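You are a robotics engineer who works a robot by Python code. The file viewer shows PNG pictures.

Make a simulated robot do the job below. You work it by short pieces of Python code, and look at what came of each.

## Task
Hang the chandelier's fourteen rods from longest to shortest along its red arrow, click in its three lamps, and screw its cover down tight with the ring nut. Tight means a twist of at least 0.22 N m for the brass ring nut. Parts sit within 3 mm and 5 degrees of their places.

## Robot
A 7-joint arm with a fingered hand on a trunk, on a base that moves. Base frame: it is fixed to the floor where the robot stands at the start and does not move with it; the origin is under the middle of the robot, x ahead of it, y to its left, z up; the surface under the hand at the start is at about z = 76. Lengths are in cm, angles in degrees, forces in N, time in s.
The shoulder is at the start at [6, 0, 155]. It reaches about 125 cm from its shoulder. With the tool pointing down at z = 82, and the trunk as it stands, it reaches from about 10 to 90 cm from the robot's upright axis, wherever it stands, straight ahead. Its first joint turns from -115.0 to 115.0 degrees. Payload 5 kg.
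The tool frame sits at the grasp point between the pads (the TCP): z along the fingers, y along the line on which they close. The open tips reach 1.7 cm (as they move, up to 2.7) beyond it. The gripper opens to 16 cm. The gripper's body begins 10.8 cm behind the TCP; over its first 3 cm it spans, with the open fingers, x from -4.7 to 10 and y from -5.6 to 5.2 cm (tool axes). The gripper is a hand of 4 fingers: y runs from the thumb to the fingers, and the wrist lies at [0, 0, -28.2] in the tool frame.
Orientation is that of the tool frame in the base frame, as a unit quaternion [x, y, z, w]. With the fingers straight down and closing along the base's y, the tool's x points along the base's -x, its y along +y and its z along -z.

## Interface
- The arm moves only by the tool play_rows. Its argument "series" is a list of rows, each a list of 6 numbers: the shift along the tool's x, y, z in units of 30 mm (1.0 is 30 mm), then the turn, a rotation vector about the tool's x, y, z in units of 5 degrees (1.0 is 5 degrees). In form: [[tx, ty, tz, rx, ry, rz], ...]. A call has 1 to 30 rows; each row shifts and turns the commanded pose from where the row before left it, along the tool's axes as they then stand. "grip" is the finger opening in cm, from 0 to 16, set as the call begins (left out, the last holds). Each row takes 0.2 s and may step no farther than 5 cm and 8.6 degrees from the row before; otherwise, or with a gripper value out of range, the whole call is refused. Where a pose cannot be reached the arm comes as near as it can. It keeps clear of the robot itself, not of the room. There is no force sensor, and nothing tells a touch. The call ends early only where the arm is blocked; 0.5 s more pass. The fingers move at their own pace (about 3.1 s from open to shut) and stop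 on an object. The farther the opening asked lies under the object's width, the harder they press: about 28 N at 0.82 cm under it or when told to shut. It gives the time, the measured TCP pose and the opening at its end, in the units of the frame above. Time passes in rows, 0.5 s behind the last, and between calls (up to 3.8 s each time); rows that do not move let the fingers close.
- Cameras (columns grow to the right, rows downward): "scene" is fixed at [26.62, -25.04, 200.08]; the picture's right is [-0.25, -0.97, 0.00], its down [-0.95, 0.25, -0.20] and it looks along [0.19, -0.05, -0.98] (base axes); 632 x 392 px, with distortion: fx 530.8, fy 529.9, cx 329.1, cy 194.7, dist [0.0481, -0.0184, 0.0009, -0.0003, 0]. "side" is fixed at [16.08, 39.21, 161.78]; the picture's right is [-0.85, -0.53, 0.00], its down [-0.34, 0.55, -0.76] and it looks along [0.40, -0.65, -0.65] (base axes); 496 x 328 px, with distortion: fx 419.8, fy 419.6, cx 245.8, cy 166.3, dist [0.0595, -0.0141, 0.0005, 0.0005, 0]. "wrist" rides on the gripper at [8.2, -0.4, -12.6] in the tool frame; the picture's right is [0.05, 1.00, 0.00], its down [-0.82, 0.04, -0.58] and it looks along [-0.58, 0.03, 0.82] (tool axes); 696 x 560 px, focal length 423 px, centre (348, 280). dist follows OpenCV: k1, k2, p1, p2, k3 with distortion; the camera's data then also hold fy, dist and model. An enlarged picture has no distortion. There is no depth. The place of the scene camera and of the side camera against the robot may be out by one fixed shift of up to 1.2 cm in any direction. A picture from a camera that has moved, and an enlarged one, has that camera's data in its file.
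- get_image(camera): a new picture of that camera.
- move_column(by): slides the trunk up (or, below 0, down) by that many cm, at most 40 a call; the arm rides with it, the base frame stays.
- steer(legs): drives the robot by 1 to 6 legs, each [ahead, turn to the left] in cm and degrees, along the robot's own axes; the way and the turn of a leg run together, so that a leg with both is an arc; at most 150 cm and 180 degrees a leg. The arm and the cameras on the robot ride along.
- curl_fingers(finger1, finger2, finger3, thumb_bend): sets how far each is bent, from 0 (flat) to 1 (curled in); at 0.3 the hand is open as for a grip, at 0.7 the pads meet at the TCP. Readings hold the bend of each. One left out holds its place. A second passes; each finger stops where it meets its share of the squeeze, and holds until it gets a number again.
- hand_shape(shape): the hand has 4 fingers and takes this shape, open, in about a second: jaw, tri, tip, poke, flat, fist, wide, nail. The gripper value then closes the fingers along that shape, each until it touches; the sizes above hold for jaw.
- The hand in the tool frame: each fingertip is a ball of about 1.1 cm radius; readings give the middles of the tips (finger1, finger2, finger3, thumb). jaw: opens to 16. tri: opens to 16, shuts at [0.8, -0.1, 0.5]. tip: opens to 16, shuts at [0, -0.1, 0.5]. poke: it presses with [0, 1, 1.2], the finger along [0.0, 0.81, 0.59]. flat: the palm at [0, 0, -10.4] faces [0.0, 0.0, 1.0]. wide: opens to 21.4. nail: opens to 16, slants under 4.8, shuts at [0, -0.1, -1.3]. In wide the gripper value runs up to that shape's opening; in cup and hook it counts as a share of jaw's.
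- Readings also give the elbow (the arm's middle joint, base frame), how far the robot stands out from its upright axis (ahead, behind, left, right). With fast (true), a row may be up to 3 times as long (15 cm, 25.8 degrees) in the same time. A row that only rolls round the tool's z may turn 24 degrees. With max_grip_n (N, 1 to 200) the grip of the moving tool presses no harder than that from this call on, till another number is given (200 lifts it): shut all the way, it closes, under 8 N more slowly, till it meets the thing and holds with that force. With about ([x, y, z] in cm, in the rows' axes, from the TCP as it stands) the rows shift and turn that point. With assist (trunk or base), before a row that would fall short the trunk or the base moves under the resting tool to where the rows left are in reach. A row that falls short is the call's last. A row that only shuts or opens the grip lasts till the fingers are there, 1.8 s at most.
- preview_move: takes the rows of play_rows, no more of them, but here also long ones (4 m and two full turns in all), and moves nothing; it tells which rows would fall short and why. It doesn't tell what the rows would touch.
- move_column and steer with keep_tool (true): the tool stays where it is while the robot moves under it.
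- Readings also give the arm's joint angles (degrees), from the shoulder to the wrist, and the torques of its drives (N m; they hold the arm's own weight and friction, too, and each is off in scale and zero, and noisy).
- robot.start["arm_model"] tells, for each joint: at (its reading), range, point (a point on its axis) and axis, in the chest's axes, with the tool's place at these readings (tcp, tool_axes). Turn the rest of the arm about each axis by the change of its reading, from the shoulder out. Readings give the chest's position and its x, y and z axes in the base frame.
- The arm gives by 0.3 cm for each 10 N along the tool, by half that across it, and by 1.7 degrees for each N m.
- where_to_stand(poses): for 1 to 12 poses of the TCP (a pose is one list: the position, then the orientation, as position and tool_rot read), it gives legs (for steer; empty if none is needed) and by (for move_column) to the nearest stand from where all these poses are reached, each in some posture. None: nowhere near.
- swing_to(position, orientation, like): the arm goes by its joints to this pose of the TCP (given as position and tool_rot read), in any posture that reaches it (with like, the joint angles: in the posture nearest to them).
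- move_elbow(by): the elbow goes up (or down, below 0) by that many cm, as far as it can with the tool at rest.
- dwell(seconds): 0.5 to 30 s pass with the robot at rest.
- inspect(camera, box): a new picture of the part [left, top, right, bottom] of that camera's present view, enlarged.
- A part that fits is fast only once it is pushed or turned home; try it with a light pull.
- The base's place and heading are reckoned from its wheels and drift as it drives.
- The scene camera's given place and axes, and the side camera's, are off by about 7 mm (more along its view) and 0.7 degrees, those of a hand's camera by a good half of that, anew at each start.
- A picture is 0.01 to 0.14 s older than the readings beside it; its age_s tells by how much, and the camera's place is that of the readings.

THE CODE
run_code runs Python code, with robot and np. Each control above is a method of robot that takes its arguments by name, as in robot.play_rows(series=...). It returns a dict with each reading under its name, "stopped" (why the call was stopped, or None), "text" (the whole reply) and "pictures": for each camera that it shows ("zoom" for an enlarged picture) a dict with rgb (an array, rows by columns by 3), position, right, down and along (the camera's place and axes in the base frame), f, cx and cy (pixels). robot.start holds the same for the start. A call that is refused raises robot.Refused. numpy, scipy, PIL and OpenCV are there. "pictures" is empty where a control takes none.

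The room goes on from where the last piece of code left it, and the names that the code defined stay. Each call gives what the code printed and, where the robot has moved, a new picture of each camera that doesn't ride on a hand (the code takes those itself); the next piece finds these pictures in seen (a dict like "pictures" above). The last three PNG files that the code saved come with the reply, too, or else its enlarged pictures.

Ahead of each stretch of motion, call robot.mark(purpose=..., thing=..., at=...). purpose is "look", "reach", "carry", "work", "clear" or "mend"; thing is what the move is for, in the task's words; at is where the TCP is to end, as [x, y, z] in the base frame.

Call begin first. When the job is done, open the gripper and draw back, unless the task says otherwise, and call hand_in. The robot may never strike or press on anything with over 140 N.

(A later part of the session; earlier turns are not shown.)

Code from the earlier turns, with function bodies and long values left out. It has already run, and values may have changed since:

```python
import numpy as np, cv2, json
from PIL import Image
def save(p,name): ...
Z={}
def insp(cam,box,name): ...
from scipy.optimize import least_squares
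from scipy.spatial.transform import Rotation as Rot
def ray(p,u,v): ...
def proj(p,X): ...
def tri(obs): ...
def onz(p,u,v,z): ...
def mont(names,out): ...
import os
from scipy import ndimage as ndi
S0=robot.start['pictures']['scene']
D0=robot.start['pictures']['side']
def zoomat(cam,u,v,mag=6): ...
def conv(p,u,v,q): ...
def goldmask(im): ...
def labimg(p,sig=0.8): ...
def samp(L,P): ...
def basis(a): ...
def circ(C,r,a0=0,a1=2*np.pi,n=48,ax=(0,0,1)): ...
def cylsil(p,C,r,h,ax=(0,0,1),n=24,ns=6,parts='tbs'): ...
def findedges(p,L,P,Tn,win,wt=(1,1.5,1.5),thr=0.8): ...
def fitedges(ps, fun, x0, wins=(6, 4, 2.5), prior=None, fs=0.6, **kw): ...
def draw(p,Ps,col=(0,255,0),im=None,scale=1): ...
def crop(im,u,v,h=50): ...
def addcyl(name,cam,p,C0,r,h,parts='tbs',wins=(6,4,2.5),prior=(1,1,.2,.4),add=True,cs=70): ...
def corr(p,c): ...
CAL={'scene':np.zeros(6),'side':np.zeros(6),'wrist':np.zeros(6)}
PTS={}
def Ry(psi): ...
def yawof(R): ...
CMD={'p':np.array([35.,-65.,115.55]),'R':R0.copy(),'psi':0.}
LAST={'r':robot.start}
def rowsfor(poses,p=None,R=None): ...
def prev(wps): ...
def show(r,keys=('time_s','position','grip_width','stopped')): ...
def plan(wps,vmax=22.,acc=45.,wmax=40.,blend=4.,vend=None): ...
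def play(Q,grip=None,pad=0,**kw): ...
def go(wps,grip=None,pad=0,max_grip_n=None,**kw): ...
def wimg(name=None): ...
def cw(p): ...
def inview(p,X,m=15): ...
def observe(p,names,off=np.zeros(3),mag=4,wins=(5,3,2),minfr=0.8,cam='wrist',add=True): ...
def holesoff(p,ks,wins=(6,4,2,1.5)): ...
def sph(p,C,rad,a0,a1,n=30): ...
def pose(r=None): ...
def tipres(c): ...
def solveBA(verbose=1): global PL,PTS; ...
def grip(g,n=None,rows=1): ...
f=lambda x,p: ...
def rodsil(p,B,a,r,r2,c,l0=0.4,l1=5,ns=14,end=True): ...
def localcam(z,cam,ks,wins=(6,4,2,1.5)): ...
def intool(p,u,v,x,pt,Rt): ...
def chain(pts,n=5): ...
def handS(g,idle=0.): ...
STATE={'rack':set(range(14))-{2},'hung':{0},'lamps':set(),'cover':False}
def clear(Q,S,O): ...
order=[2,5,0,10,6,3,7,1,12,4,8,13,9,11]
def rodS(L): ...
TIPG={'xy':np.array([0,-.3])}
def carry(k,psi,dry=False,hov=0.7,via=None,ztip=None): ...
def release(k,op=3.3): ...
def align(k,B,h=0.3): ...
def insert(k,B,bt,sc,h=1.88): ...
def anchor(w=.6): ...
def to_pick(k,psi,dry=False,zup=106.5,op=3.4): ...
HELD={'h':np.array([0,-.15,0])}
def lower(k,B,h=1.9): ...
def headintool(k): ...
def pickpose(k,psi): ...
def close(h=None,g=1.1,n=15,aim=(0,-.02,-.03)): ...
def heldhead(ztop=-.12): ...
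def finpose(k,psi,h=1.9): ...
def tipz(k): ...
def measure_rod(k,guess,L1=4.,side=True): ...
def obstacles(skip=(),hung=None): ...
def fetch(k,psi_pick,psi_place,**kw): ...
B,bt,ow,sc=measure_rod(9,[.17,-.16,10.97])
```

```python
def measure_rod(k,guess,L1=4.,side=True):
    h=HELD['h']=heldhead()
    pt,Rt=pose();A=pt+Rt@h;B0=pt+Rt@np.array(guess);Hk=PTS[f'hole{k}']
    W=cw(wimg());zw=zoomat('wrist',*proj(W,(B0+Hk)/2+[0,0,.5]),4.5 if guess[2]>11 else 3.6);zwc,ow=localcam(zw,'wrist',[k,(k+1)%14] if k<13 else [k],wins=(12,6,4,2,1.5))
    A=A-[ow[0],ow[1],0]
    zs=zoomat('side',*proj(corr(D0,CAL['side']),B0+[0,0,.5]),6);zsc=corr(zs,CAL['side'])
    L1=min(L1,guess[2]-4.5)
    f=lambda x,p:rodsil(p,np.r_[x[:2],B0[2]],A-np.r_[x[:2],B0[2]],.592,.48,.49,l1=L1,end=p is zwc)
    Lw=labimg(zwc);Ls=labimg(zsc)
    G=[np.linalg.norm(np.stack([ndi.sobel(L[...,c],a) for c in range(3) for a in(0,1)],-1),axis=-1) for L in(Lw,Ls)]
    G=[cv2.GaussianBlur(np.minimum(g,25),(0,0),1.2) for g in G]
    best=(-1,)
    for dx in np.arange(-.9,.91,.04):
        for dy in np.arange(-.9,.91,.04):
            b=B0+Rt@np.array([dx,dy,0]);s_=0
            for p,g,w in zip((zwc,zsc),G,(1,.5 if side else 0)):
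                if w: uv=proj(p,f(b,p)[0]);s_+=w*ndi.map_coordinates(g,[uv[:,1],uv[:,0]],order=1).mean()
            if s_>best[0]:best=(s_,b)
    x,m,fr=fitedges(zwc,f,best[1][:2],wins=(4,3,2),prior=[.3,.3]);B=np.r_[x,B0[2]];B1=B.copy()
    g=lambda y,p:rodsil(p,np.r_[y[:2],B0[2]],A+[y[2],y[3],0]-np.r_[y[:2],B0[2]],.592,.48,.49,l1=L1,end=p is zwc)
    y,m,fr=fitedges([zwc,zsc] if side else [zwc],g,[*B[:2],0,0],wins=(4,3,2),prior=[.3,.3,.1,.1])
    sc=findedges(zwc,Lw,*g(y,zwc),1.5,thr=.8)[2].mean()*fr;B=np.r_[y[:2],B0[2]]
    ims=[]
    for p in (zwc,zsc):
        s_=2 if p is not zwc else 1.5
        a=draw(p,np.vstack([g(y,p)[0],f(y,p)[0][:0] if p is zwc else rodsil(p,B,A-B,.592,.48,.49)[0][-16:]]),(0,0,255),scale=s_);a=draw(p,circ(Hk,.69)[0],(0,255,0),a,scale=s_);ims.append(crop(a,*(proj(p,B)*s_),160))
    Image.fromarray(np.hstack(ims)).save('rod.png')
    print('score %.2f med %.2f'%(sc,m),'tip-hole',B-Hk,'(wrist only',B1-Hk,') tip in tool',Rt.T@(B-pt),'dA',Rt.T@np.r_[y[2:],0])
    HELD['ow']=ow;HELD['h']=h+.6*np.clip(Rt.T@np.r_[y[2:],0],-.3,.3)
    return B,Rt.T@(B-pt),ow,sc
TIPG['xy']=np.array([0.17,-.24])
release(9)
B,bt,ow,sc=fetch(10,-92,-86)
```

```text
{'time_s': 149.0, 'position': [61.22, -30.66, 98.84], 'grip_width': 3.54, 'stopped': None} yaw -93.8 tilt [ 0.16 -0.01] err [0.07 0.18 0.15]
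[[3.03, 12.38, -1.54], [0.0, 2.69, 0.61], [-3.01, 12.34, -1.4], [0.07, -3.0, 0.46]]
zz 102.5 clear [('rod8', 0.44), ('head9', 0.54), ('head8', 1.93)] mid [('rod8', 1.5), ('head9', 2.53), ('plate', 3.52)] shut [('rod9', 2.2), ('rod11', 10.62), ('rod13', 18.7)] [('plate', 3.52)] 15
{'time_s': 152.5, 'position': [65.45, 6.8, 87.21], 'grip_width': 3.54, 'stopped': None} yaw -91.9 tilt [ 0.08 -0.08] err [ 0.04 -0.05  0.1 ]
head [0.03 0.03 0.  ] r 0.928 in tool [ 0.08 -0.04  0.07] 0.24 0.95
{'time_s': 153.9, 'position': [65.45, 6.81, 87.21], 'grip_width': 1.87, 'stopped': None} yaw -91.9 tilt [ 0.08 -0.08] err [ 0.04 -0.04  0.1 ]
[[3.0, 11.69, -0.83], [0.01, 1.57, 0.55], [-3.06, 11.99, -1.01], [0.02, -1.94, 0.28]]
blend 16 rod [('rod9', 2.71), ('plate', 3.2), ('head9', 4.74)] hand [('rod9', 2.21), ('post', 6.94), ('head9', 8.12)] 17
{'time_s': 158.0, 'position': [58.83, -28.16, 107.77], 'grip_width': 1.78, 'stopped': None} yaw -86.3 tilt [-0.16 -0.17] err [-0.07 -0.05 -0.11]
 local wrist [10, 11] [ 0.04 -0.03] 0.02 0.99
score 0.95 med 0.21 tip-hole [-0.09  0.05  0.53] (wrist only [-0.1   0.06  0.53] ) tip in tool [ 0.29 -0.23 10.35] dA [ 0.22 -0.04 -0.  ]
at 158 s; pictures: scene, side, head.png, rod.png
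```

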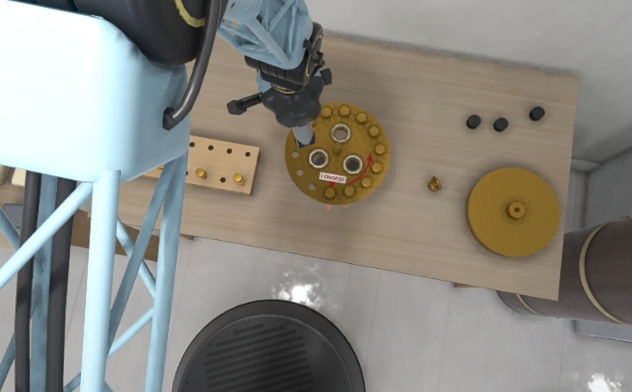

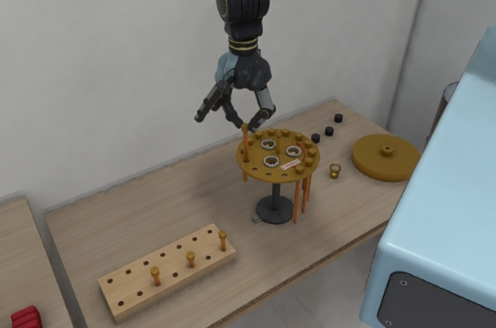

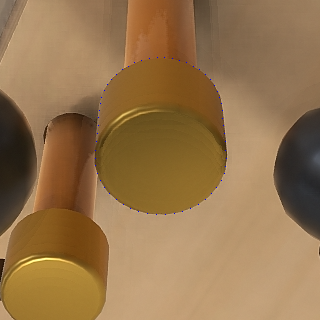

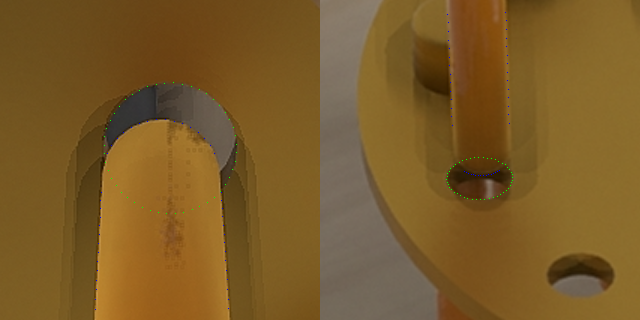

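```python
insert(10,B,bt,sc,1.85)
for ps in (-115,-100,-85,-70,-55,-40): print(ps,clear(np.r_[pickpose(11,ps),ps],handS(3.4,[0,.5,1]),obstacles(skip=['rod13'])))
```

```text
{'time_s': 160.0, 'position': [58.69, -28.08, 98.84], 'grip_width': 1.78, 'stopped': None} yaw -85.9 tilt [-0.09  0.24] err [-0.08  0.    0.1 ]
[[2.94, 10.63, -0.08], [0.01, 1.57, 0.55], [-3.05, 10.23, 0.19], [-0.03, -1.97, 0.24]]
-115 [('plate', 6.08), ('rod11', 7.18), ('head9', 10.25)]
-100 [('rod11', 6.54), ('plate', 6.76), ('sock0', 10.94)]
-85 [('rod11', 5.01), ('plate', 6.76), ('rod9', 10.21)]
-70 [('rod11', 2.82), ('plate', 6.77), ('rod9', 7.62)]
-55 [('rod11', 0.86), ('rod9', 4.88), ('plate', 6.31)]
-40 [('rod11', 0.24), ('rod9', 3.39), ('plate', 4.99)]
at 160 s; pictures: scene, side, in.png
```

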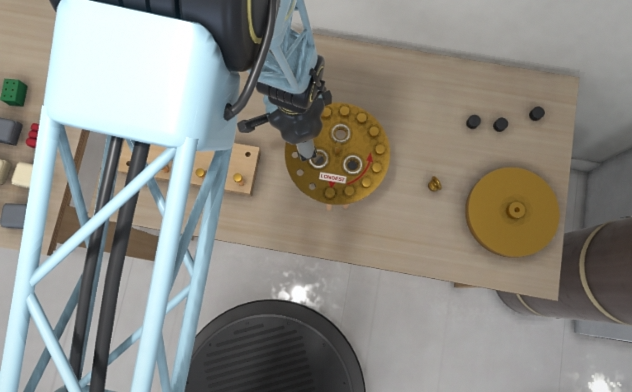

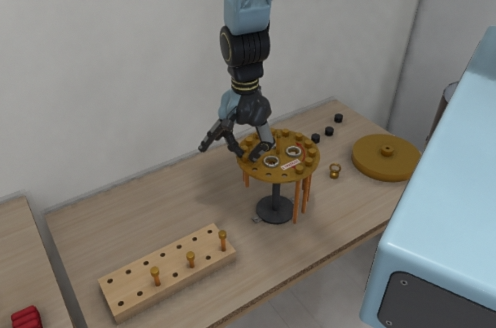

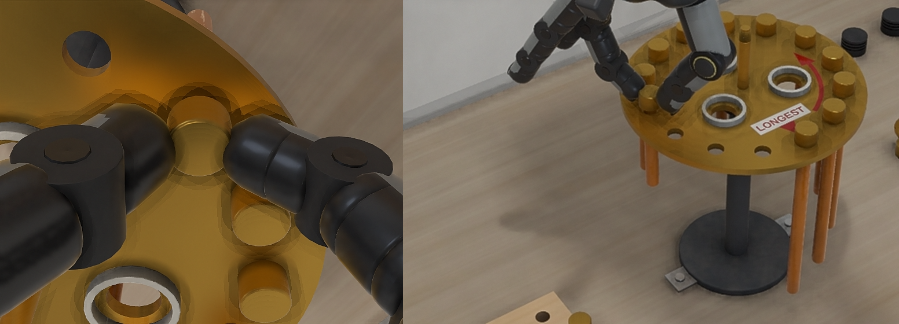

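```python
TIPG['xy']=np.array([0.2,-.22])
release(10)
B,bt,ow,sc=fetch(11,-78,-69)
```

```text
{'time_s': 161.5, 'position': [58.7, -28.09, 98.83], 'grip_width': 3.33, 'stopped': None} yaw -85.9 tilt [0.07 0.25] err [-0.07 -0.01  0.09]
[[2.99, 12.27, -1.3], [0.0, 2.69, 0.65], [-2.98, 12.29, -1.27], [-0.06, -2.95, 0.37]]
zz 102.5 clear [('rod13', 0.44), ('head10', 0.49), ('sock0', 0.8)] mid [('rod13', 1.55), ('head10', 2.45), ('plate', 2.88)] shut [('rod11', 5.33), ('plate', 6.77), ('head10', 8.91)] [('plate', 2.88)] 10
{'time_s': 163.9, 'position': [56.28, -13.01, 86.04], 'grip_width': 3.33, 'stopped': None} yaw -78.1 tilt [0.16 0.02] err [ 0.03  0.09 -0.18]
head [0.05 0.07 0.  ] r 0.923 in tool [-0.03 -0.01 -0.21] 0.22 0.95
{'time_s': 165.3, 'position': [56.32, -13.01, 86.08], 'grip_width': 1.62, 'stopped': None} yaw -78.1 tilt [0.16 0.02] err [ 0.07  0.09 -0.14]
[[3.02, 11.1, -0.36], [-0.02, 1.68, 0.56], [-2.98, 11.33, -0.52], [0.09, -1.88, 0.37]]
blend 16 rod [('plate', 3.16), ('head10', 3.95), ('sock0', 5.21)] hand [('rod11', 5.58), ('post', 6.64), ('plate', 6.79)] 13
{'time_s': 168.6, 'position': [55.52, -26.45, 107.03], 'grip_width': 1.62, 'stopped': None} yaw -69.1 tilt [-0.06 -0.09] err [0.03 0.05 0.05]
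 local wrist [11, 12] [-0.11  0.16] 0.02 0.97
score 0.93 med 0.23 tip-hole [ 0.07 -0.13  0.94] (wrist only [ 0.06 -0.14  0.94] ) tip in tool [ 0.03 -0.23  9.21] dA [ 0.01 -0.03  0.  ]
at 169 s; pictures: scene, side, head.png, rod.png
```

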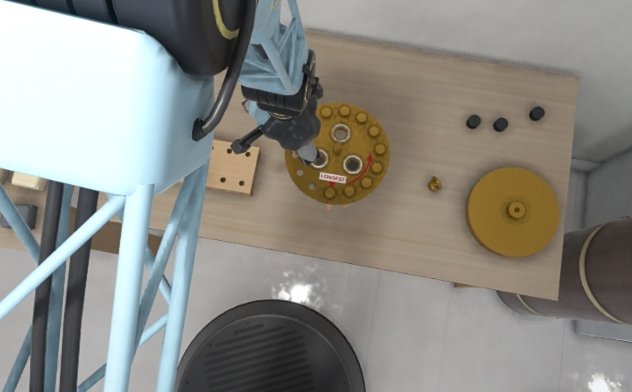

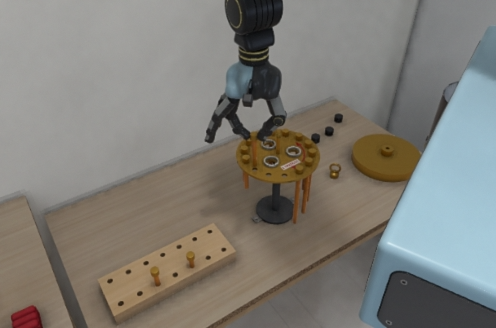

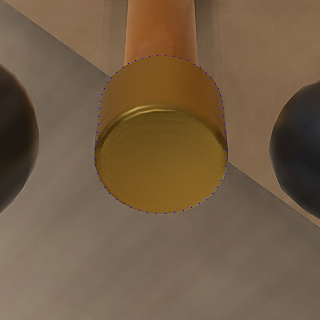

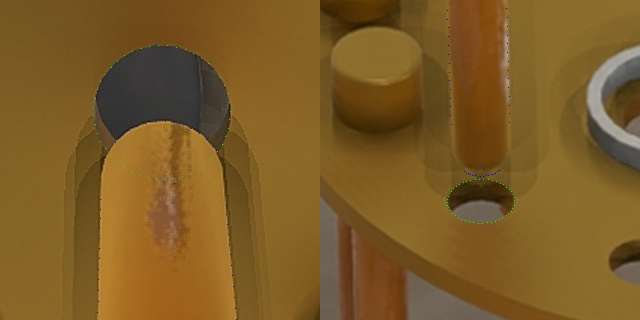

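```python
insert(11,B,bt,sc,1.85)
for ps in (-80,-65,-50,-35,-20): print(ps,clear(np.r_[pickpose(12,ps),ps],handS(3.4,[0,.5,1]),obstacles(skip=['rod9'])))
```

```text
{'time_s': 170.9, 'position': [55.06, -26.35, 98.77], 'grip_width': 1.62, 'stopped': None} yaw -69.1 tilt [-0.06 -0.09] err [-0.13 -0.03  0.03]
[[3.01, 9.52, 0.41], [-0.02, 1.68, 0.56], [-3.0, 9.43, 0.41], [0.09, -1.88, 0.37]]
-80 [('rod11', 5.34), ('plate', 23.3), ('head10', 24.84)]
-65 [('rod11', 4.54), ('plate', 23.31), ('head10', 24.85)]
-50 [('rod11', 3.87), ('plate', 22.1), ('head10', 24.85)]
-35 [('rod11', 3.44), ('plate', 21.22), ('head10', 24.07)]
-20 [('rod11', 3.36), ('plate', 20.81), ('head10', 23.45)]
at 171 s; pictures: scene, side, in.png
```

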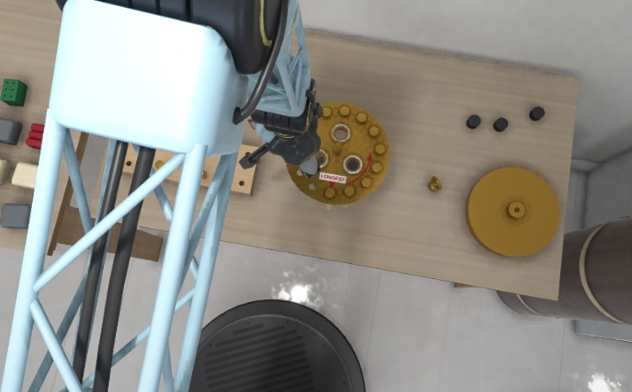

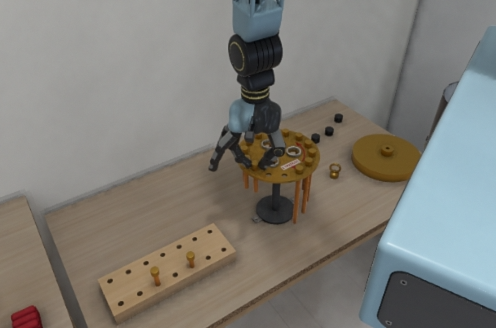

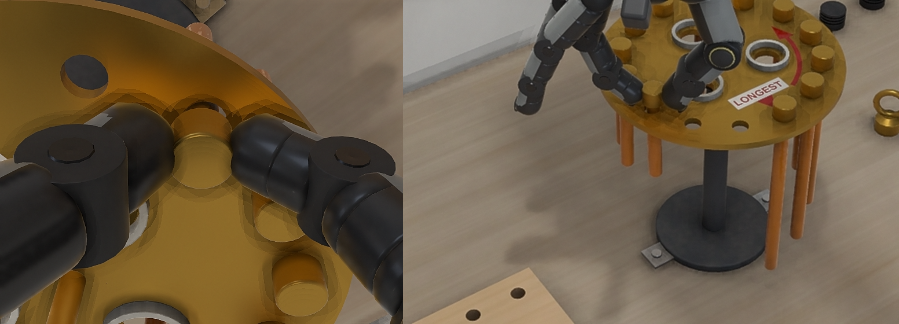

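```python
TIPG['xy']=np.array([0.12,-.2])
release(11)
B,bt,ow,sc=fetch(12,-52,-36)
```

```text
{'time_s': 172.6, 'position': [55.06, -26.34, 98.8], 'grip_width': 3.39, 'stopped': None} yaw -69.1 tilt [ 0.03 -0.16] err [-0.13 -0.02  0.06]
[[3.04, 12.43, -1.43], [0.0, 2.69, 0.72], [-2.94, 12.47, -1.47], [0.01, -2.93, 0.33]]
zz 102.5 clear [('head11', 0.35), ('rod9', 0.44), ('sock0', 0.57)] mid [('rod9', 1.44), ('head11', 2.46), ('head10', 2.76)] shut [('rod11', 4.45), ('plate', 22.59), ('head11', 24.06)] [('plate', 3.4)] 14
{'time_s': 175.9, 'position': [63.56, 2.88, 85.39], 'grip_width': 3.39, 'stopped': None} yaw -51.8 tilt [0.05 0.1 ] err [-0.01 -0.    0.09]
head [0.12 0.01 0.  ] r 0.932 in tool [-0.08  0.09  0.06] 0.24 0.98
{'time_s': 177.3, 'position': [63.6, 2.9, 85.34], 'grip_width': 1.49, 'stopped': None} yaw -51.8 tilt [0.05 0.1 ] err [0.03 0.02 0.04]
[[3.1, 11.3, -0.57], [0.01, 1.7, 0.62], [-3.02, 11.33, -0.47], [0.01, -1.96, 0.34]]
blend 16 rod [('head11', 2.95), ('plate', 3.19), ('sock0', 5.22)] hand [('rod11', 4.47), ('post', 6.16), ('head11', 6.37)] 16
{'time_s': 181.1, 'position': [51.8, -26.16, 106.02], 'grip_width': 1.48, 'stopped': None} yaw -36.0 tilt [-0.14 -0.07] err [ 0.14  0.21 -0.06]
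 local wrist [12, 13] [-0.05 -0.  ] 0.24 0.97
score 0.96 med 0.20 tip-hole [-0.05  0.11  0.65] (wrist only [-0.07  0.11  0.65] ) tip in tool [ 0.21 -0.37  8.49] dA [ 0.19 -0.1   0.  ]
at 181 s; pictures: scene, side, head.png, rod.png
```

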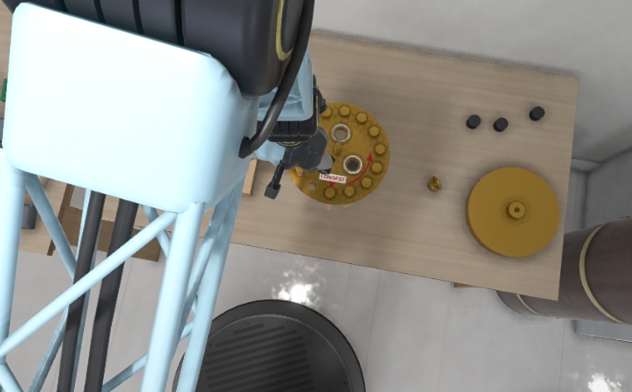

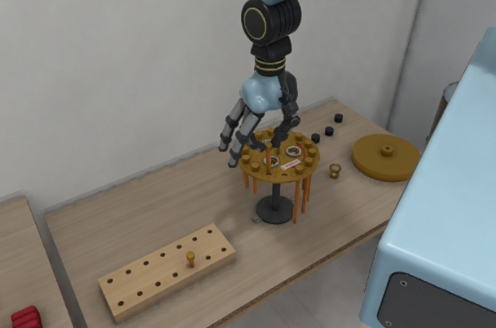

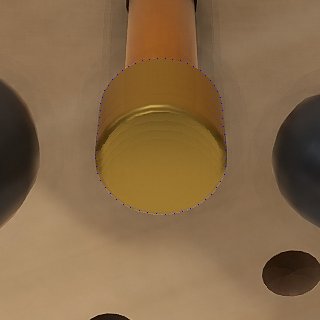

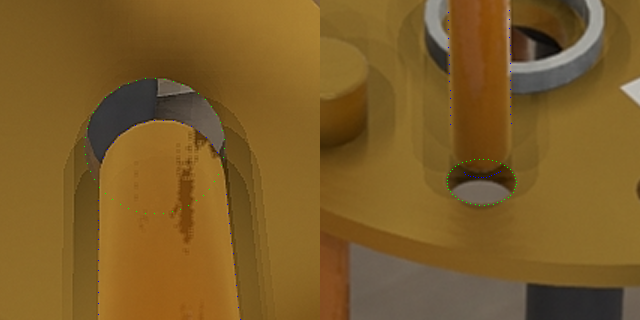

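```python
insert(12,B,bt,sc,1.85)
for ps in (-30,-15,0,15): print(ps,clear(np.r_[pickpose(13,ps),ps],handS(3.4,[0,.5,1]),obstacles(skip=['rod11'])))
```

```text
{'time_s': 183.1, 'position': [51.53, -26.48, 98.61], 'grip_width': 1.49, 'stopped': None} yaw -36.0 tilt [-0.04 -0.11] err [ 0.04  0.08 -0.13]
[[3.03, 9.53, 0.34], [0.01, 1.7, 0.62], [-3.03, 9.44, 0.5], [0.01, -1.91, 0.3]]
-30 [('plate', 12.53), ('head11', 14.79), ('head10', 16.26)]
-15 [('plate', 12.16), ('head11', 14.48), ('head10', 15.67)]
0 [('plate', 12.33), ('head11', 14.63), ('head10', 15.54)]
15 [('plate', 13.01), ('head11', 15.22), ('head10', 15.87)]
at 183 s; pictures: scene, side, in.png
```

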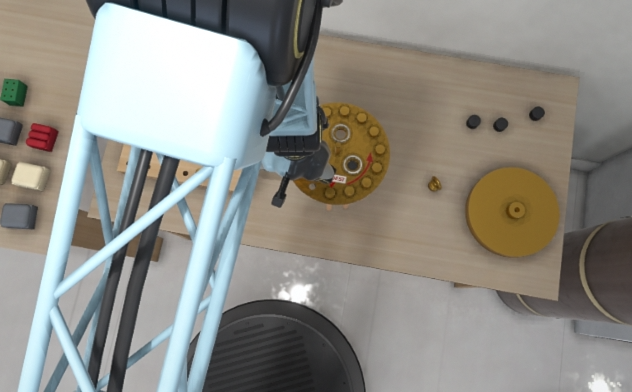

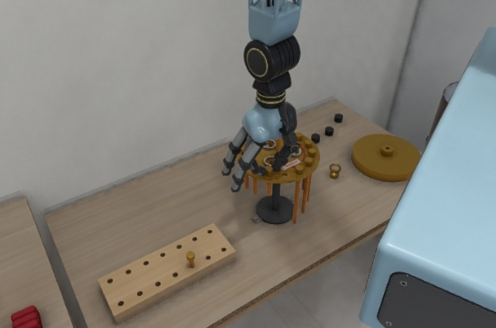

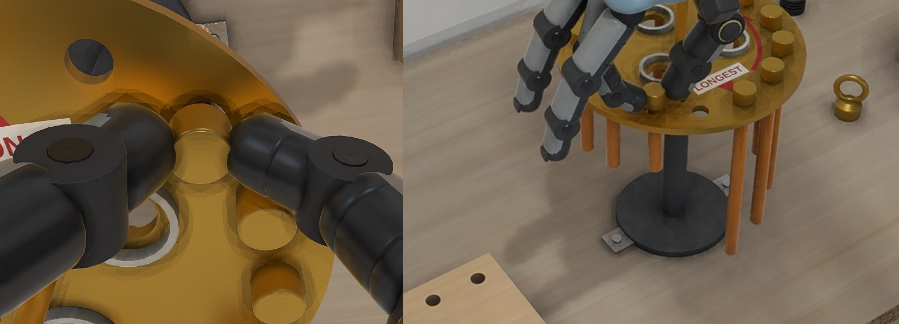

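```python
TIPG['xy']=np.array([0.15,-.25])
release(12)
B,bt,ow,sc=fetch(13,-8,20)
```

```text
{'time_s': 184.9, 'position': [51.53, -26.51, 98.63], 'grip_width': 3.37, 'stopped': None} yaw -36.0 tilt [-0.04 -0.11] err [ 0.04  0.05 -0.11]
[[3.01, 12.45, -1.39], [0.06, 2.68, 0.6], [-2.95, 12.28, -1.42], [-0.04, -2.89, 0.34]]
zz 102.5 clear [('head12', 0.4), ('rod11', 0.43), ('sock0', 0.85)] mid [('rod11', 1.31), ('head12', 1.99), ('head11', 2.49)] shut [('plate', 12.65), ('head11', 14.71), ('head10', 15.79)] [('plate', 3.13)] 13
{'time_s': 188.0, 'position': [59.92, -5.08, 84.54], 'grip_width': 3.37, 'stopped': None} yaw -7.9 tilt [-0.11  0.12] err [0.02 0.02 0.13]
head [-0.14  0.04  0.  ] r 0.927 in tool [ 0.16 -0.02  0.1 ] 0.02 1.0
{'time_s': 189.2, 'position': [59.9, -5.1, 84.5], 'grip_width': 1.9, 'stopped': None} yaw -7.9 tilt [-0.11  0.12] err [-0.   -0.    0.09]
[[3.0, 11.73, -0.86], [-0.03, 1.59, 0.48], [-2.95, 12.18, -1.28], [0.03, -2.0, 0.31]]
blend 16 rod [('head12', 2.07), ('plate', 3.15), ('head11', 4.49)] hand [('post', 5.13), ('head0', 5.79), ('head12', 5.83)] 15
{'time_s': 192.8, 'position': [48.08, -28.02, 105.25], 'grip_width': 1.82, 'stopped': None} yaw 19.6 tilt [-0.04  0.23] err [-0.05 -0.14  0.07]
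 local wrist [13] [-0.13 -0.07] 0.12 1.0
score 0.87 med 0.27 tip-hole [ 0.1  -0.01  0.72] (wrist only [ 0.13 -0.01  0.72] ) tip in tool [-0.03 -0.2   7.64] dA [-0.36 -0.01  0.  ]
at 193 s; pictures: scene, side, head.png, rod.png
```

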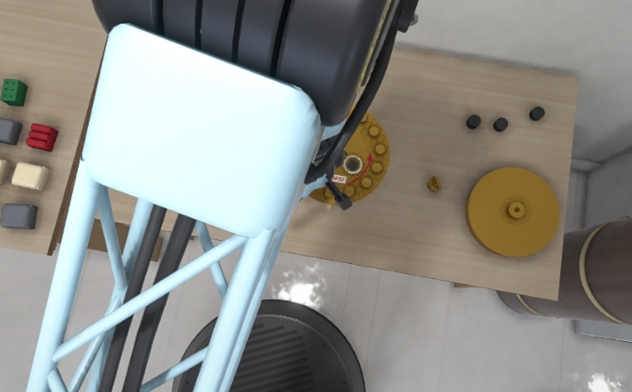

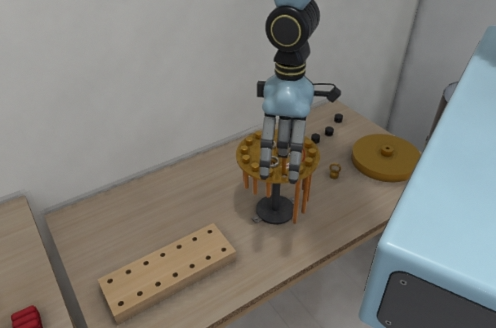

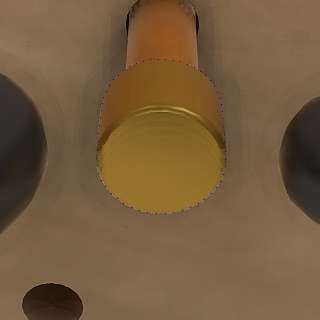

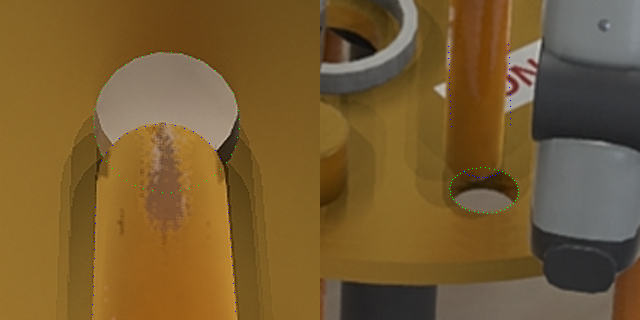

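```python
B=PTS['hole13']+[.15,0,.72];HELD['h']=np.array([-.05,-.06,0])
insert(13,B,bt,sc,1.82)
```

```text
{'time_s': 194.6, 'position': [47.87, -28.17, 98.71], 'grip_width': 1.82, 'stopped': None} yaw 20.0 tilt [-0.15  0.21] err [-0.09 -0.09  0.  ]
[[3.04, 9.58, 0.36], [-0.03, 1.59, 0.48], [-2.98, 9.38, 0.54], [0.03, -2.0, 0.31]]
at 195 s; pictures: scene, side, in.png
```

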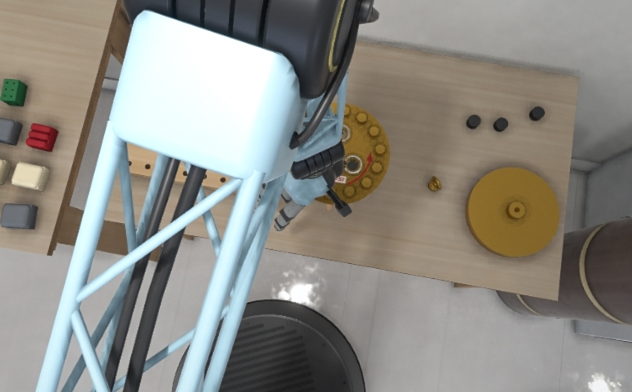

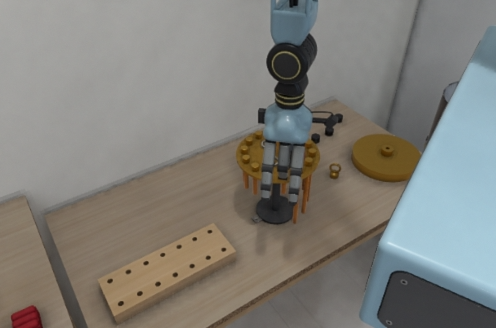

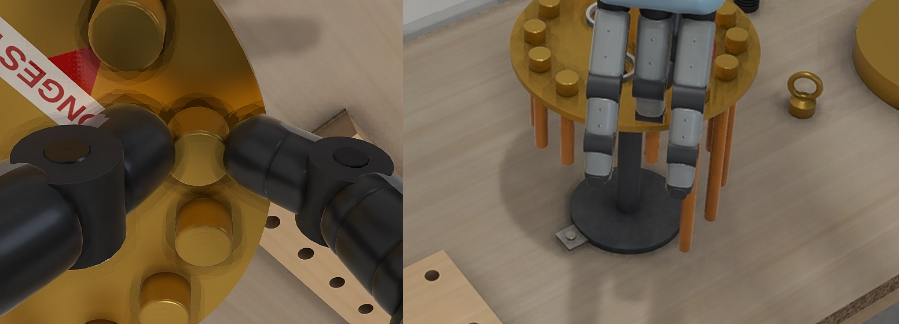

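```python
release(13)
def quat(psi): return [float(a) for a in Rot.from_matrix(Ry(psi)).as_quat()]
PS=[[*map(float,PTS[f'lamp{i}']),*quat(-40)] for i in range(3)]+[[53.5,-34.7,108,*quat(0)],[34.3,-72,81,*quat(0)],[34.3,-72,110,*quat(0)]]
r=robot.where_to_stand(poses=PS);print(r['text'])
for i in range(3): print(i,prev([([53,-55,108],0),(PTS[f'lamp{i}'],-40)])['text'][:330].replace('\n',' | '))
q=corr(S0,CAL['scene']);print('near edge',onz(q,88,215,76.5),onz(q,558,300,76.5),'foot',onz(q,455,285,0),onz(q,500,288,0),'base rim',onz(q,270,300,30),onz(q,365,385,30),onz(q,173,385,30))
```

```text
{'time_s': 196.2, 'position': [47.87, -28.17, 98.75], 'grip_width': 3.18, 'stopped': None} yaw 20.0 tilt [-0.15  0.21] err [-0.09 -0.09  0.04]
[[2.99, 12.39, -1.41], [0.0, 2.6, 0.62], [-2.98, 12.4, -1.42], [0.01, -2.84, 0.33]]
legs: [[0.0, -71.6], [23.72, 0.0], [0.0, 71.6]]
by: -30.0
0 would fall short: row 2 (row 2: the arm would meet the robot's body; short by 4.9 cm and 6.0 degrees; the last pose is in reach with the trunk moved by -10.0 cm; with assist the robot looks for a place from which the rows are in reach) | fingertips at the last pose, as now bent (base frame): [[63.3, -58.8, 80.0], [59.3, -68.2, 78.
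1 would fall short: row 2 (row 2: the arm would meet the robot's body; short by 8.2 cm and 9.0 degrees; the last pose is in reach with the trunk moved by -20.0 cm; with assist the robot looks for a place from which the rows are in reach) | fingertips at the last pose, as now bent (base frame): [[60.9, -64.9, 80.0], [56.9, -74.3, 78.
2 would fall short: row 2 (row 2: the arm would meet the robot's body; short by 15.7 cm and 14.0 degrees; no clear posture reaches the last pose from here; it does with the base 30.0 cm ahead and 0.0 to the left and the trunk moved by -30.0; with assist the robot looks for a place from which the rows are in reach) | fingertips at th
near edge [58.53 23.2  76.5 ] [ 12.58 -76.33  76.5 ] foot [ 18.06 -73.14   0.  ] [ 12.9  -88.91   0.  ] base rim [29.57 -8.4  30.  ] [ -2.28 -30.5   30.  ] [12.63 25.55 30.  ]
at 196 s; pictures: scene, side
```

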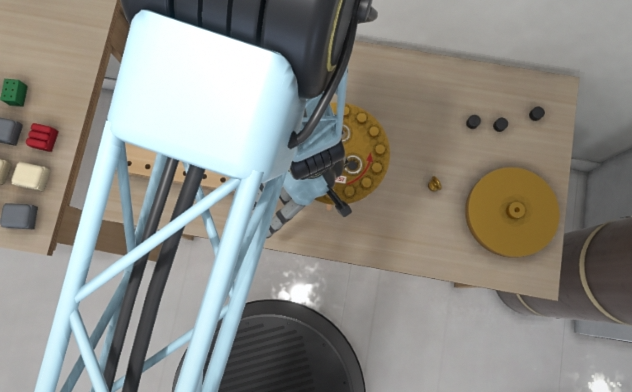

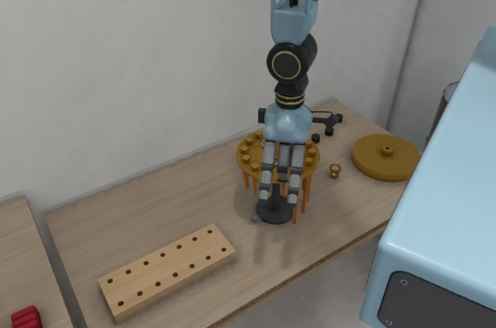

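```python
anchor(.5);p0=CMD['p'].copy()
wps=[([p0[0],p0[1],108],20,16),([50,-40,110],0)]
Q=plan(wps,blend=4);print(clear(np.vstack([np.r_[p0,20],Q]),handS(3.4),obstacles(skip=['plate'])),clear(Q[2:],handS(4.6),obstacles()))
robot.mark(purpose='reach',thing='first lamp',at=[float(a) for a in PTS['lamp0']])
r=play(Q[:2]);r=play(Q[2:],grip=4.6) if False else play(Q[2:],grip=4.6)
p=wimg('w6')
```

```text
[('head13', 0.5), ('head0', 0.98), ('sock0', 1.27)] [('post', 3.87), ('head13', 5.21), ('head0', 5.45)]
{'time_s': 197.1, 'position': [47.98, -28.11, 101.66], 'grip_width': 3.18, 'stopped': None} yaw 20.0 tilt [-0.15  0.21] err [ 0.06  0.02 -0.16]
{'time_s': 199.0, 'position': [50.13, -40.2, 109.92], 'grip_width': 4.53, 'stopped': None} yaw -0.0 tilt [0.   0.23] err [ 0.13 -0.2  -0.08]
at 199 s; pictures: scene, side, w6.png
```

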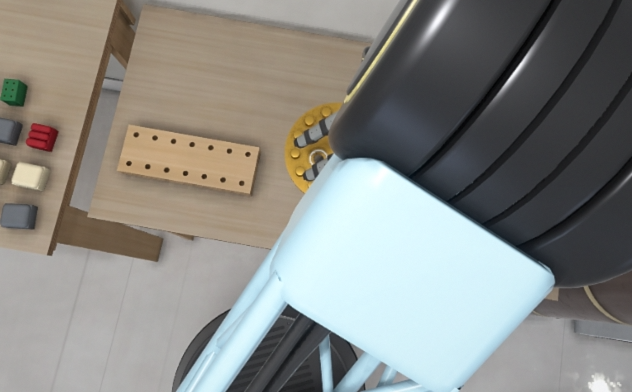

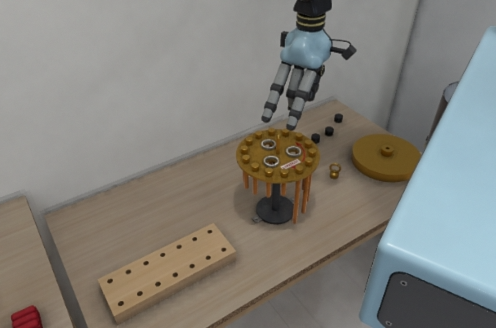

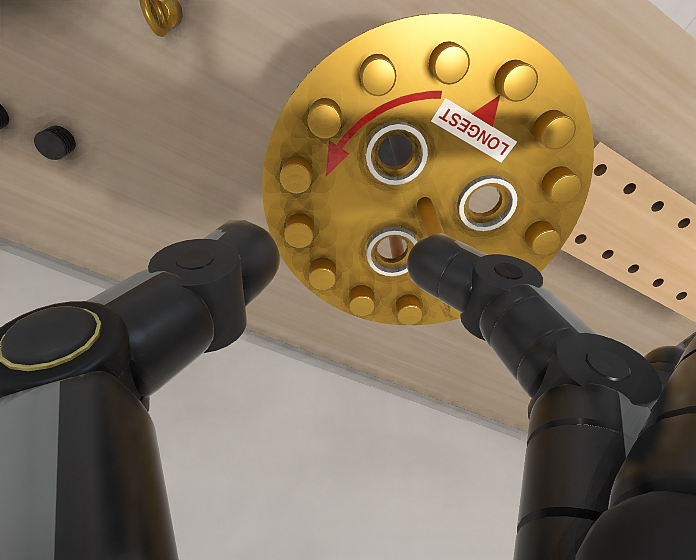

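```python
def sockfit(p,i,X=None,wins=(10,6,3,2),mag=5):
    X=PTS[f'sock{i}'] if X is None else X
    z=zoomat('wrist',*proj(cw(p),X),mag);zc=cw(z)
    def f(x,p):
        C=np.array([x[0],x[1],X[2]]);e1,e2,_=basis((0,0,1));v=p['position']-C;ph=np.arctan2(v@e2,v@e1)
        a=circ(C,x[2],n=60);b=circ(C,x[3],n=60);return np.vstack([a[0],b[0]]),np.vstack([a[1],b[1]])
    x,m,fr=fitedges(zc,f,[X[0],X[1],1.84,1.55],wins=wins,prior=[1,1,.03,.03],wt=(1,.3,.3));print('sock',i,x[:2]-X[:2],x[2:],round(m,2),round(fr,2))
    return x,zc,f
p=wimg();ims=[]
for i in (0,1):
    x,zc,f=sockfit(p,i);ims.append(crop(draw(zc,f(x,zc)[0],(255,0,0)),*proj(zc,PTS[f'sock{i}']),230))
Image.fromarray(np.hstack(ims)).save('m1.png')
o=observe(p,['lamp0'],wins=(10,6,3,2),add=False);os.remove('obs.png')
insp('side',[232,118,322,228],'d_a')
```

```text
sock 0 [ 0.04 -0.06] [1.85 1.55] 0.24 1.0
sock 1 [-0.01 -0.07] [1.85 1.55] 0.25 1.0
lamp0 [-0.17 -0.18  0.  ] 1.485 0.19 0.97 True
d_a (324, 496, 3) {'position': array([ 16.08,  39.21, 161.78]), 'right': array([-0.85, -0.53,  0.  ]), 'down': array([-0.34,  0.55, -0.76]), 'along': array([ 0.4 , -0.65, -0.65]), 'f': 1238.2, 'cx': 156.2, 'cy': 142.4, 'age_s': 0.107}
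at 199 s; pictures: m1.png, d_a.png
```

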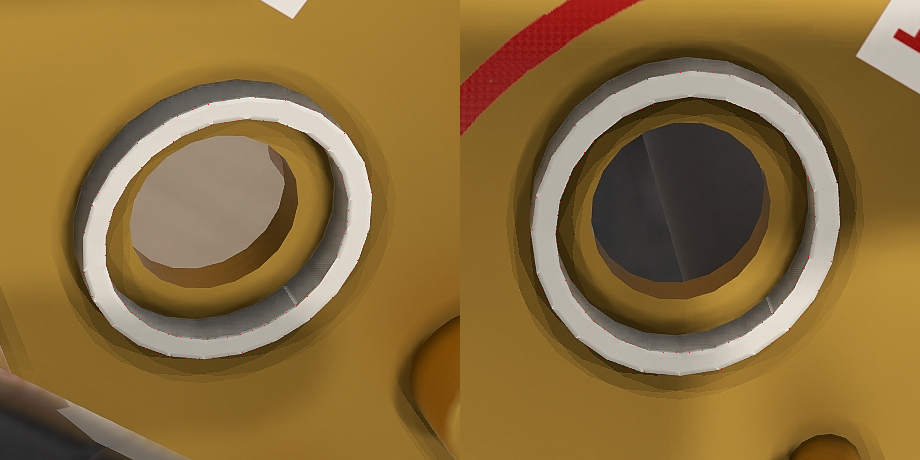

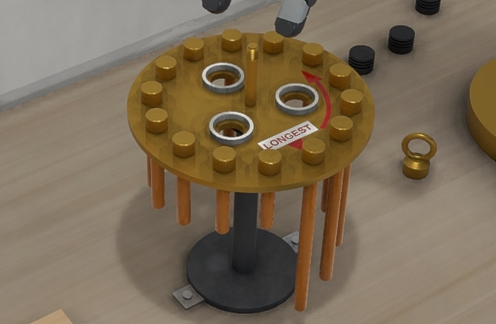

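```python
REF=dict(pose=pose(),w=wimg())
r=robot.steer(legs=[[3,-70],[13,0]],keep_tool=True);LAST['r']=r;print(r['text'])
p=wimg('w7')
```

```text
time_s: 212.3
position: [49.44, -41.2, 109.93]
tool_rot: [0.01, 1.0, -0.001, 0.0]
grip_width: 4.57
shape: tip
bend: [0.02, 0.59, 0.01, 0.59]
fingertips: [[3.0, 12.37, -1.47], [-0.06, 3.29, 0.59], [-2.98, 12.4, -1.42], [-0.01, -3.56, 0.43]]
joint angles: [-43.6, 49.7, 2.4, 128.6, -48.5, 2.6, -68.1]
joint torques: [-0.15, -43.83, 4.73, -2.03, 0.88, 0.15, -0.24]
elbow: [43.82, -39.92, 184.16]
trunk travel left (down, up): [-90.5, 8.5]
robot x, y, heading: [5.98, -14.43, -73.0]
stands out: [47.1, 31.0, 41.7, 35.0]
chest position: [6.28, -14.19, 154.94]
chest axes: [[0.2935, -0.956, 0.0003], [0.956, 0.2935, -0.0004], [0.0003, 0.0004, 1.0]]
at 212 s; pictures: scene, side, w7.png
```

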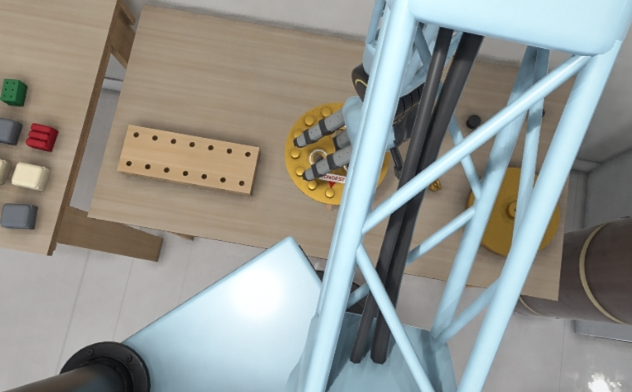

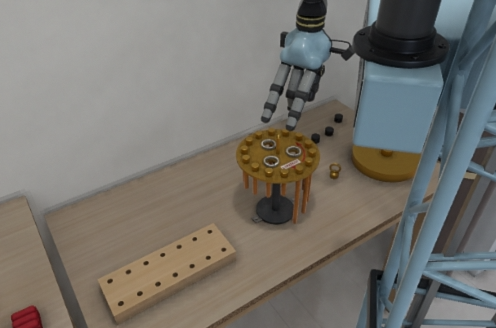

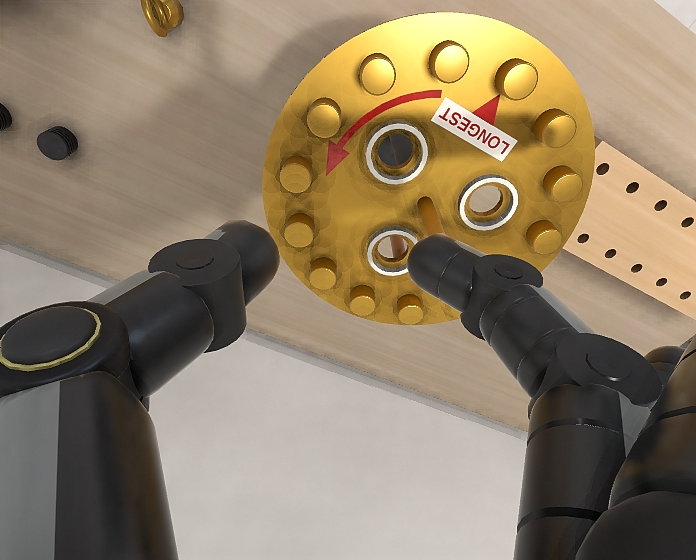

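```python
DR={'R':np.eye(3),'t':np.zeros(3)}
def setdrift(x,c):
    R=Rot.from_euler('z',x[2],degrees=True).as_matrix();DR['R']=R;DR['t']=c+np.r_[x[:2],x[3] if len(x)>3 else 0]-R@c
def todrift(p):
    q=dict(p);q['position']=DR['R']@p['position']+DR['t']
    for k in('right','down','along'):q[k]=DR['R']@p[k]
    return q
_zoomat=zoomat
def zoomat(cam,u,v,mag=6):
    p=_zoomat(cam,u,v,mag);return todrift(p) if cam=='wrist' else p
def wimg(name=None):
    p=todrift(robot.get_image(camera='wrist')['pictures']['wrist'])
    if name: save(p,name+'.png');Z[name]=p
    return p
def pose(r=None):
    r=LAST['r'] if r is None else r
    return DR['R']@np.array(r['position'])+DR['t'],DR['R']@Rot.from_quat(r['tool_rot']).as_matrix()
def show(r):
    p,R=pose(r);print('t',r['time_s'],'pos',p,'grip',r['grip_width'],'stop',r['stopped'],'yaw %.1f'%yawof(R),'tilt',np.degrees(R[:2,2]),'err',p-CMD['p'])
c=np.array(LAST['r']['position']);x=np.r_[REF['pose'][0][:2]-c[:2],yawof(REF['pose'][1])-yawof(Rot.from_quat(LAST['r']['tool_rot']).as_matrix())];print(x)
setdrift(x,c)
p=wimg();meas=[];ref=[]
for i in (0,1):
    y,zc,f=sockfit(p,i);meas.append(y[:2]);ref.append(PTS[f'sock{i}'][:2])
o=observe(p,['lamp0'],wins=(14,8,4,2),add=False);os.remove('obs.png');meas.append(o['lamp0'][:2]);ref.append(PTS['lamp0'][:2]+[-.08,-.09])
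meas=np.array(meas);ref=np.array(ref)
def rs_(y):
    R=Rot.from_euler('z',y[2],degrees=True).as_matrix()[:2,:2];c2=REF['pose'][0][:2]
    return (((meas-c2)@R.T+c2+y[:2]-ref)/np.array([.05,.05,.1])[:,None]).ravel()
s=least_squares(rs_,[0,0,0]);print(s.x,s.fun);x=x+s.x;setdrift(x,c);DRX=(x,c)
pt,Rt=pose();print(pt,yawof(Rt))
CMD['p']=pt.copy();CMD['psi']=float(yawof(Rt));CMD['R']=Ry(CMD['psi'])
for i in range(3):
    STATE['lamps']=set()
    s_=PTS[f'sock{i}'];ok=[]
    O=obstacles(skip=['plate',f'sock{i}'])
    for j in range(3):
        if j!=i: a=O[f'sock{j}'];O[f'sock{j}']=(*a[:3],PL[2]+2.2,a[4])
    for ps in range(-250,95,10):
        q=np.r_[s_[:2],PL[2]+2.12,ps];cc=min(clear(q,handS(4.2,[0,.5]),O)[0][1],clear(q,handS(2.8,[0,.5,1]),O)[0][1])
        if cc>.25: ok.append((ps,cc))
    print(i,ok)
```

```text
[0.69 1.   1.15]
sock 0 [ 0.01 -0.16] [1.84 1.55] 0.24 1.0
sock 1 [ 0.   -0.18] [1.84 1.55] 0.23 1.0
lamp0 [ 0.03 -0.28  0.  ] 1.484 0.05 0.95 True
[-0.02  0.18 -0.14] [ 0.18  0.19 -0.23 -0.02  0.11 -0.34]
[ 50.11 -40.02 109.93] -0.14468259541782882
0 [(-60, 0.78), (-50, 0.32), (50, 0.36), (60, 0.37), (70, 0.41), (80, 0.64)]
1 [(-180, 0.29), (-170, 0.77), (50, 0.66), (60, 0.42), (70, 0.37), (80, 0.4)]
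2 [(-190, 0.28), (-180, 0.45), (-50, 0.42), (-40, 0.37)]
at 212 s; pictures: 463_zoom.png, 464_zoom.png, 465_zoom.png
```

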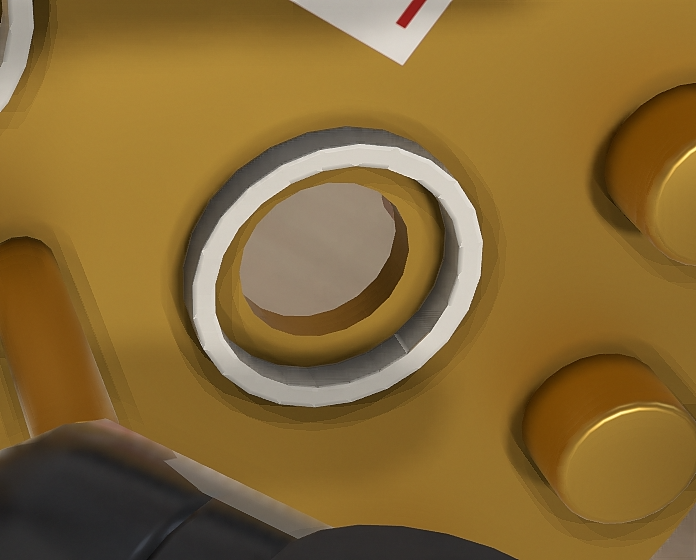

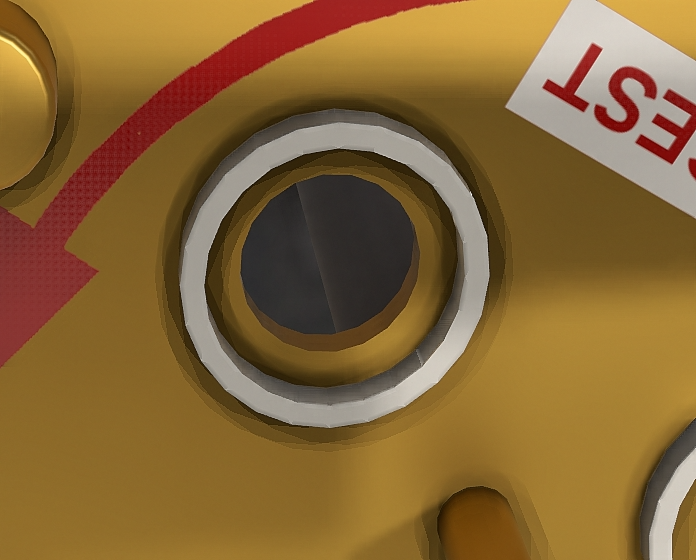

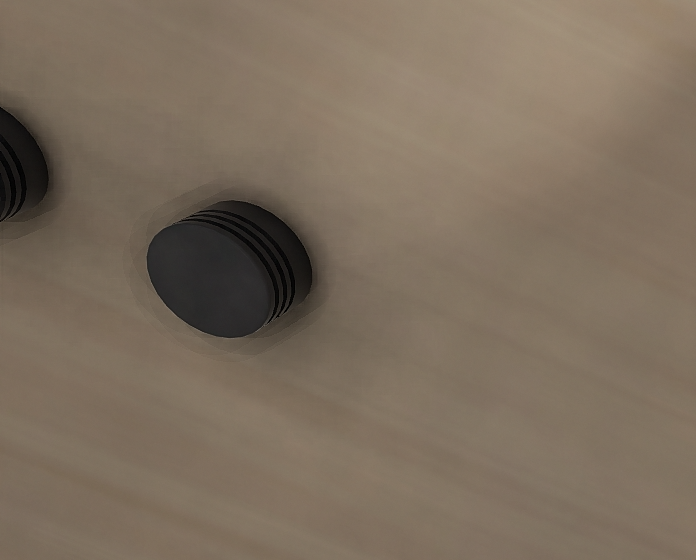

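```python
TZ=PTS['lamp0'][2]-2.12
STATE['table']={0,1,2}
def tobst(skip=()):
    O=obstacles(skip)
    for i in STATE['table']:
        l=PTS[f'lamp{i}'];O[f'lamp{i}']=(l[0],l[1],TZ,l[2],1.5)
    h=PTS['hub'];O['cover']=(h[0],h[1],TZ,h[2]-1.7,10.4);O['hub']=(h[0],h[1],TZ,h[2],1.8);O['nut']=(45.3,-56.3,TZ,82,1.8)
    return {k:v for k,v in O.items() if k not in skip}
print('nut approx',onz(corr(Z['s_nut'],CAL['scene']),295,220,77.5))
for i,rng in ((0,range(-66,-46,3)),(2,range(-56,-30,3)),(1,range(44,72,3))):
    O=obstacles(skip=['plate',f'sock{i}']);s_=PTS[f'sock{i}']
    for j in {0:[],2:[0],1:[0,2]}[i]: a=O[f'sock{j}'];O[f'sock{j}']=(*a[:3],PL[2]+2.2,a[4])
    print(i,[(ps,min(clear(np.r_[s_[:2],PL[2]+2.12,ps],handS(g,idl),O)[0][1] for g,idl in((4.2,[0,.5]),(2.8,[0,.5,1])))) for ps in rng])
L=PTS['lamp0'];psi=-60
wps=[([53,-54,108],-20),([L[0],L[1],L[2]+12],psi),([L[0],L[1],L[2]+2.5],psi,12)]
Q=plan(wps,blend=[8,7]);print(clear(np.vstack([np.r_[CMD['p'],CMD['psi']],Q]),handS(4.6),tobst()),clear(np.r_[L,psi],handS(4.6,[0,1]),tobst(['lamp0'])))
print(prev([(w[0],w[1]) for w in wps]+[(L,psi)])['text'][:150])
r=play(Q)
p=wimg('w8');o=observe(p,['lamp0','lamp1','lamp2'],wins=(14,8,4,2),mag=3,add=False)
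```

```text
nut approx [ 44.85 -56.34  77.5 ]
0 [(-66, 0.3), (-63, 0.55), (-60, 0.78), (-57, 0.65), (-54, 0.51), (-51, 0.37), (-48, 0.24)]
2 [(-56, 0.23), (-53, 0.32), (-50, 0.42), (-47, 0.55), (-44, 0.68), (-41, 0.5), (-38, 0.13), (-35, -0.19), (-32, -0.42)]
1 [(44, 0.25), (47, 0.7), (50, 0.66), (53, 0.58), (56, 0.51), (59, 0.44), (62, 0.39), (65, 0.37), (68, 0.36), (71, 0.37)]
[('lamp0', 1.35), ('lamp1', 2.4), ('post', 5.87)] [('lamp1', 1.54), ('cover', 6.74), ('nut', 10.19)]
every row is in reach
fingertips at the last pose, as now bent (base frame): [[65.7, -63.0, 80.1], [59.2, -70.0, 78.0], [68.6, -68.2, 80.0], [53.2, -7
t 215.7 pos [ 57.51 -70.3   81.21] grip 4.57 stop None yaw -60.3 tilt [-0.07 -0.36] err [-0.1  -0.12  0.09]
lamp0 [-0.08 -0.19  0.  ] 1.469 0.63 0.78 False
lamp1 [-0.05  0.16  0.  ] 1.415 0.35 0.68 False
lamp2 [-0.04  0.19  0.  ] 1.387 0.43 0.64 False
at 216 s; pictures: scene, side, w8.png, obs.png
```

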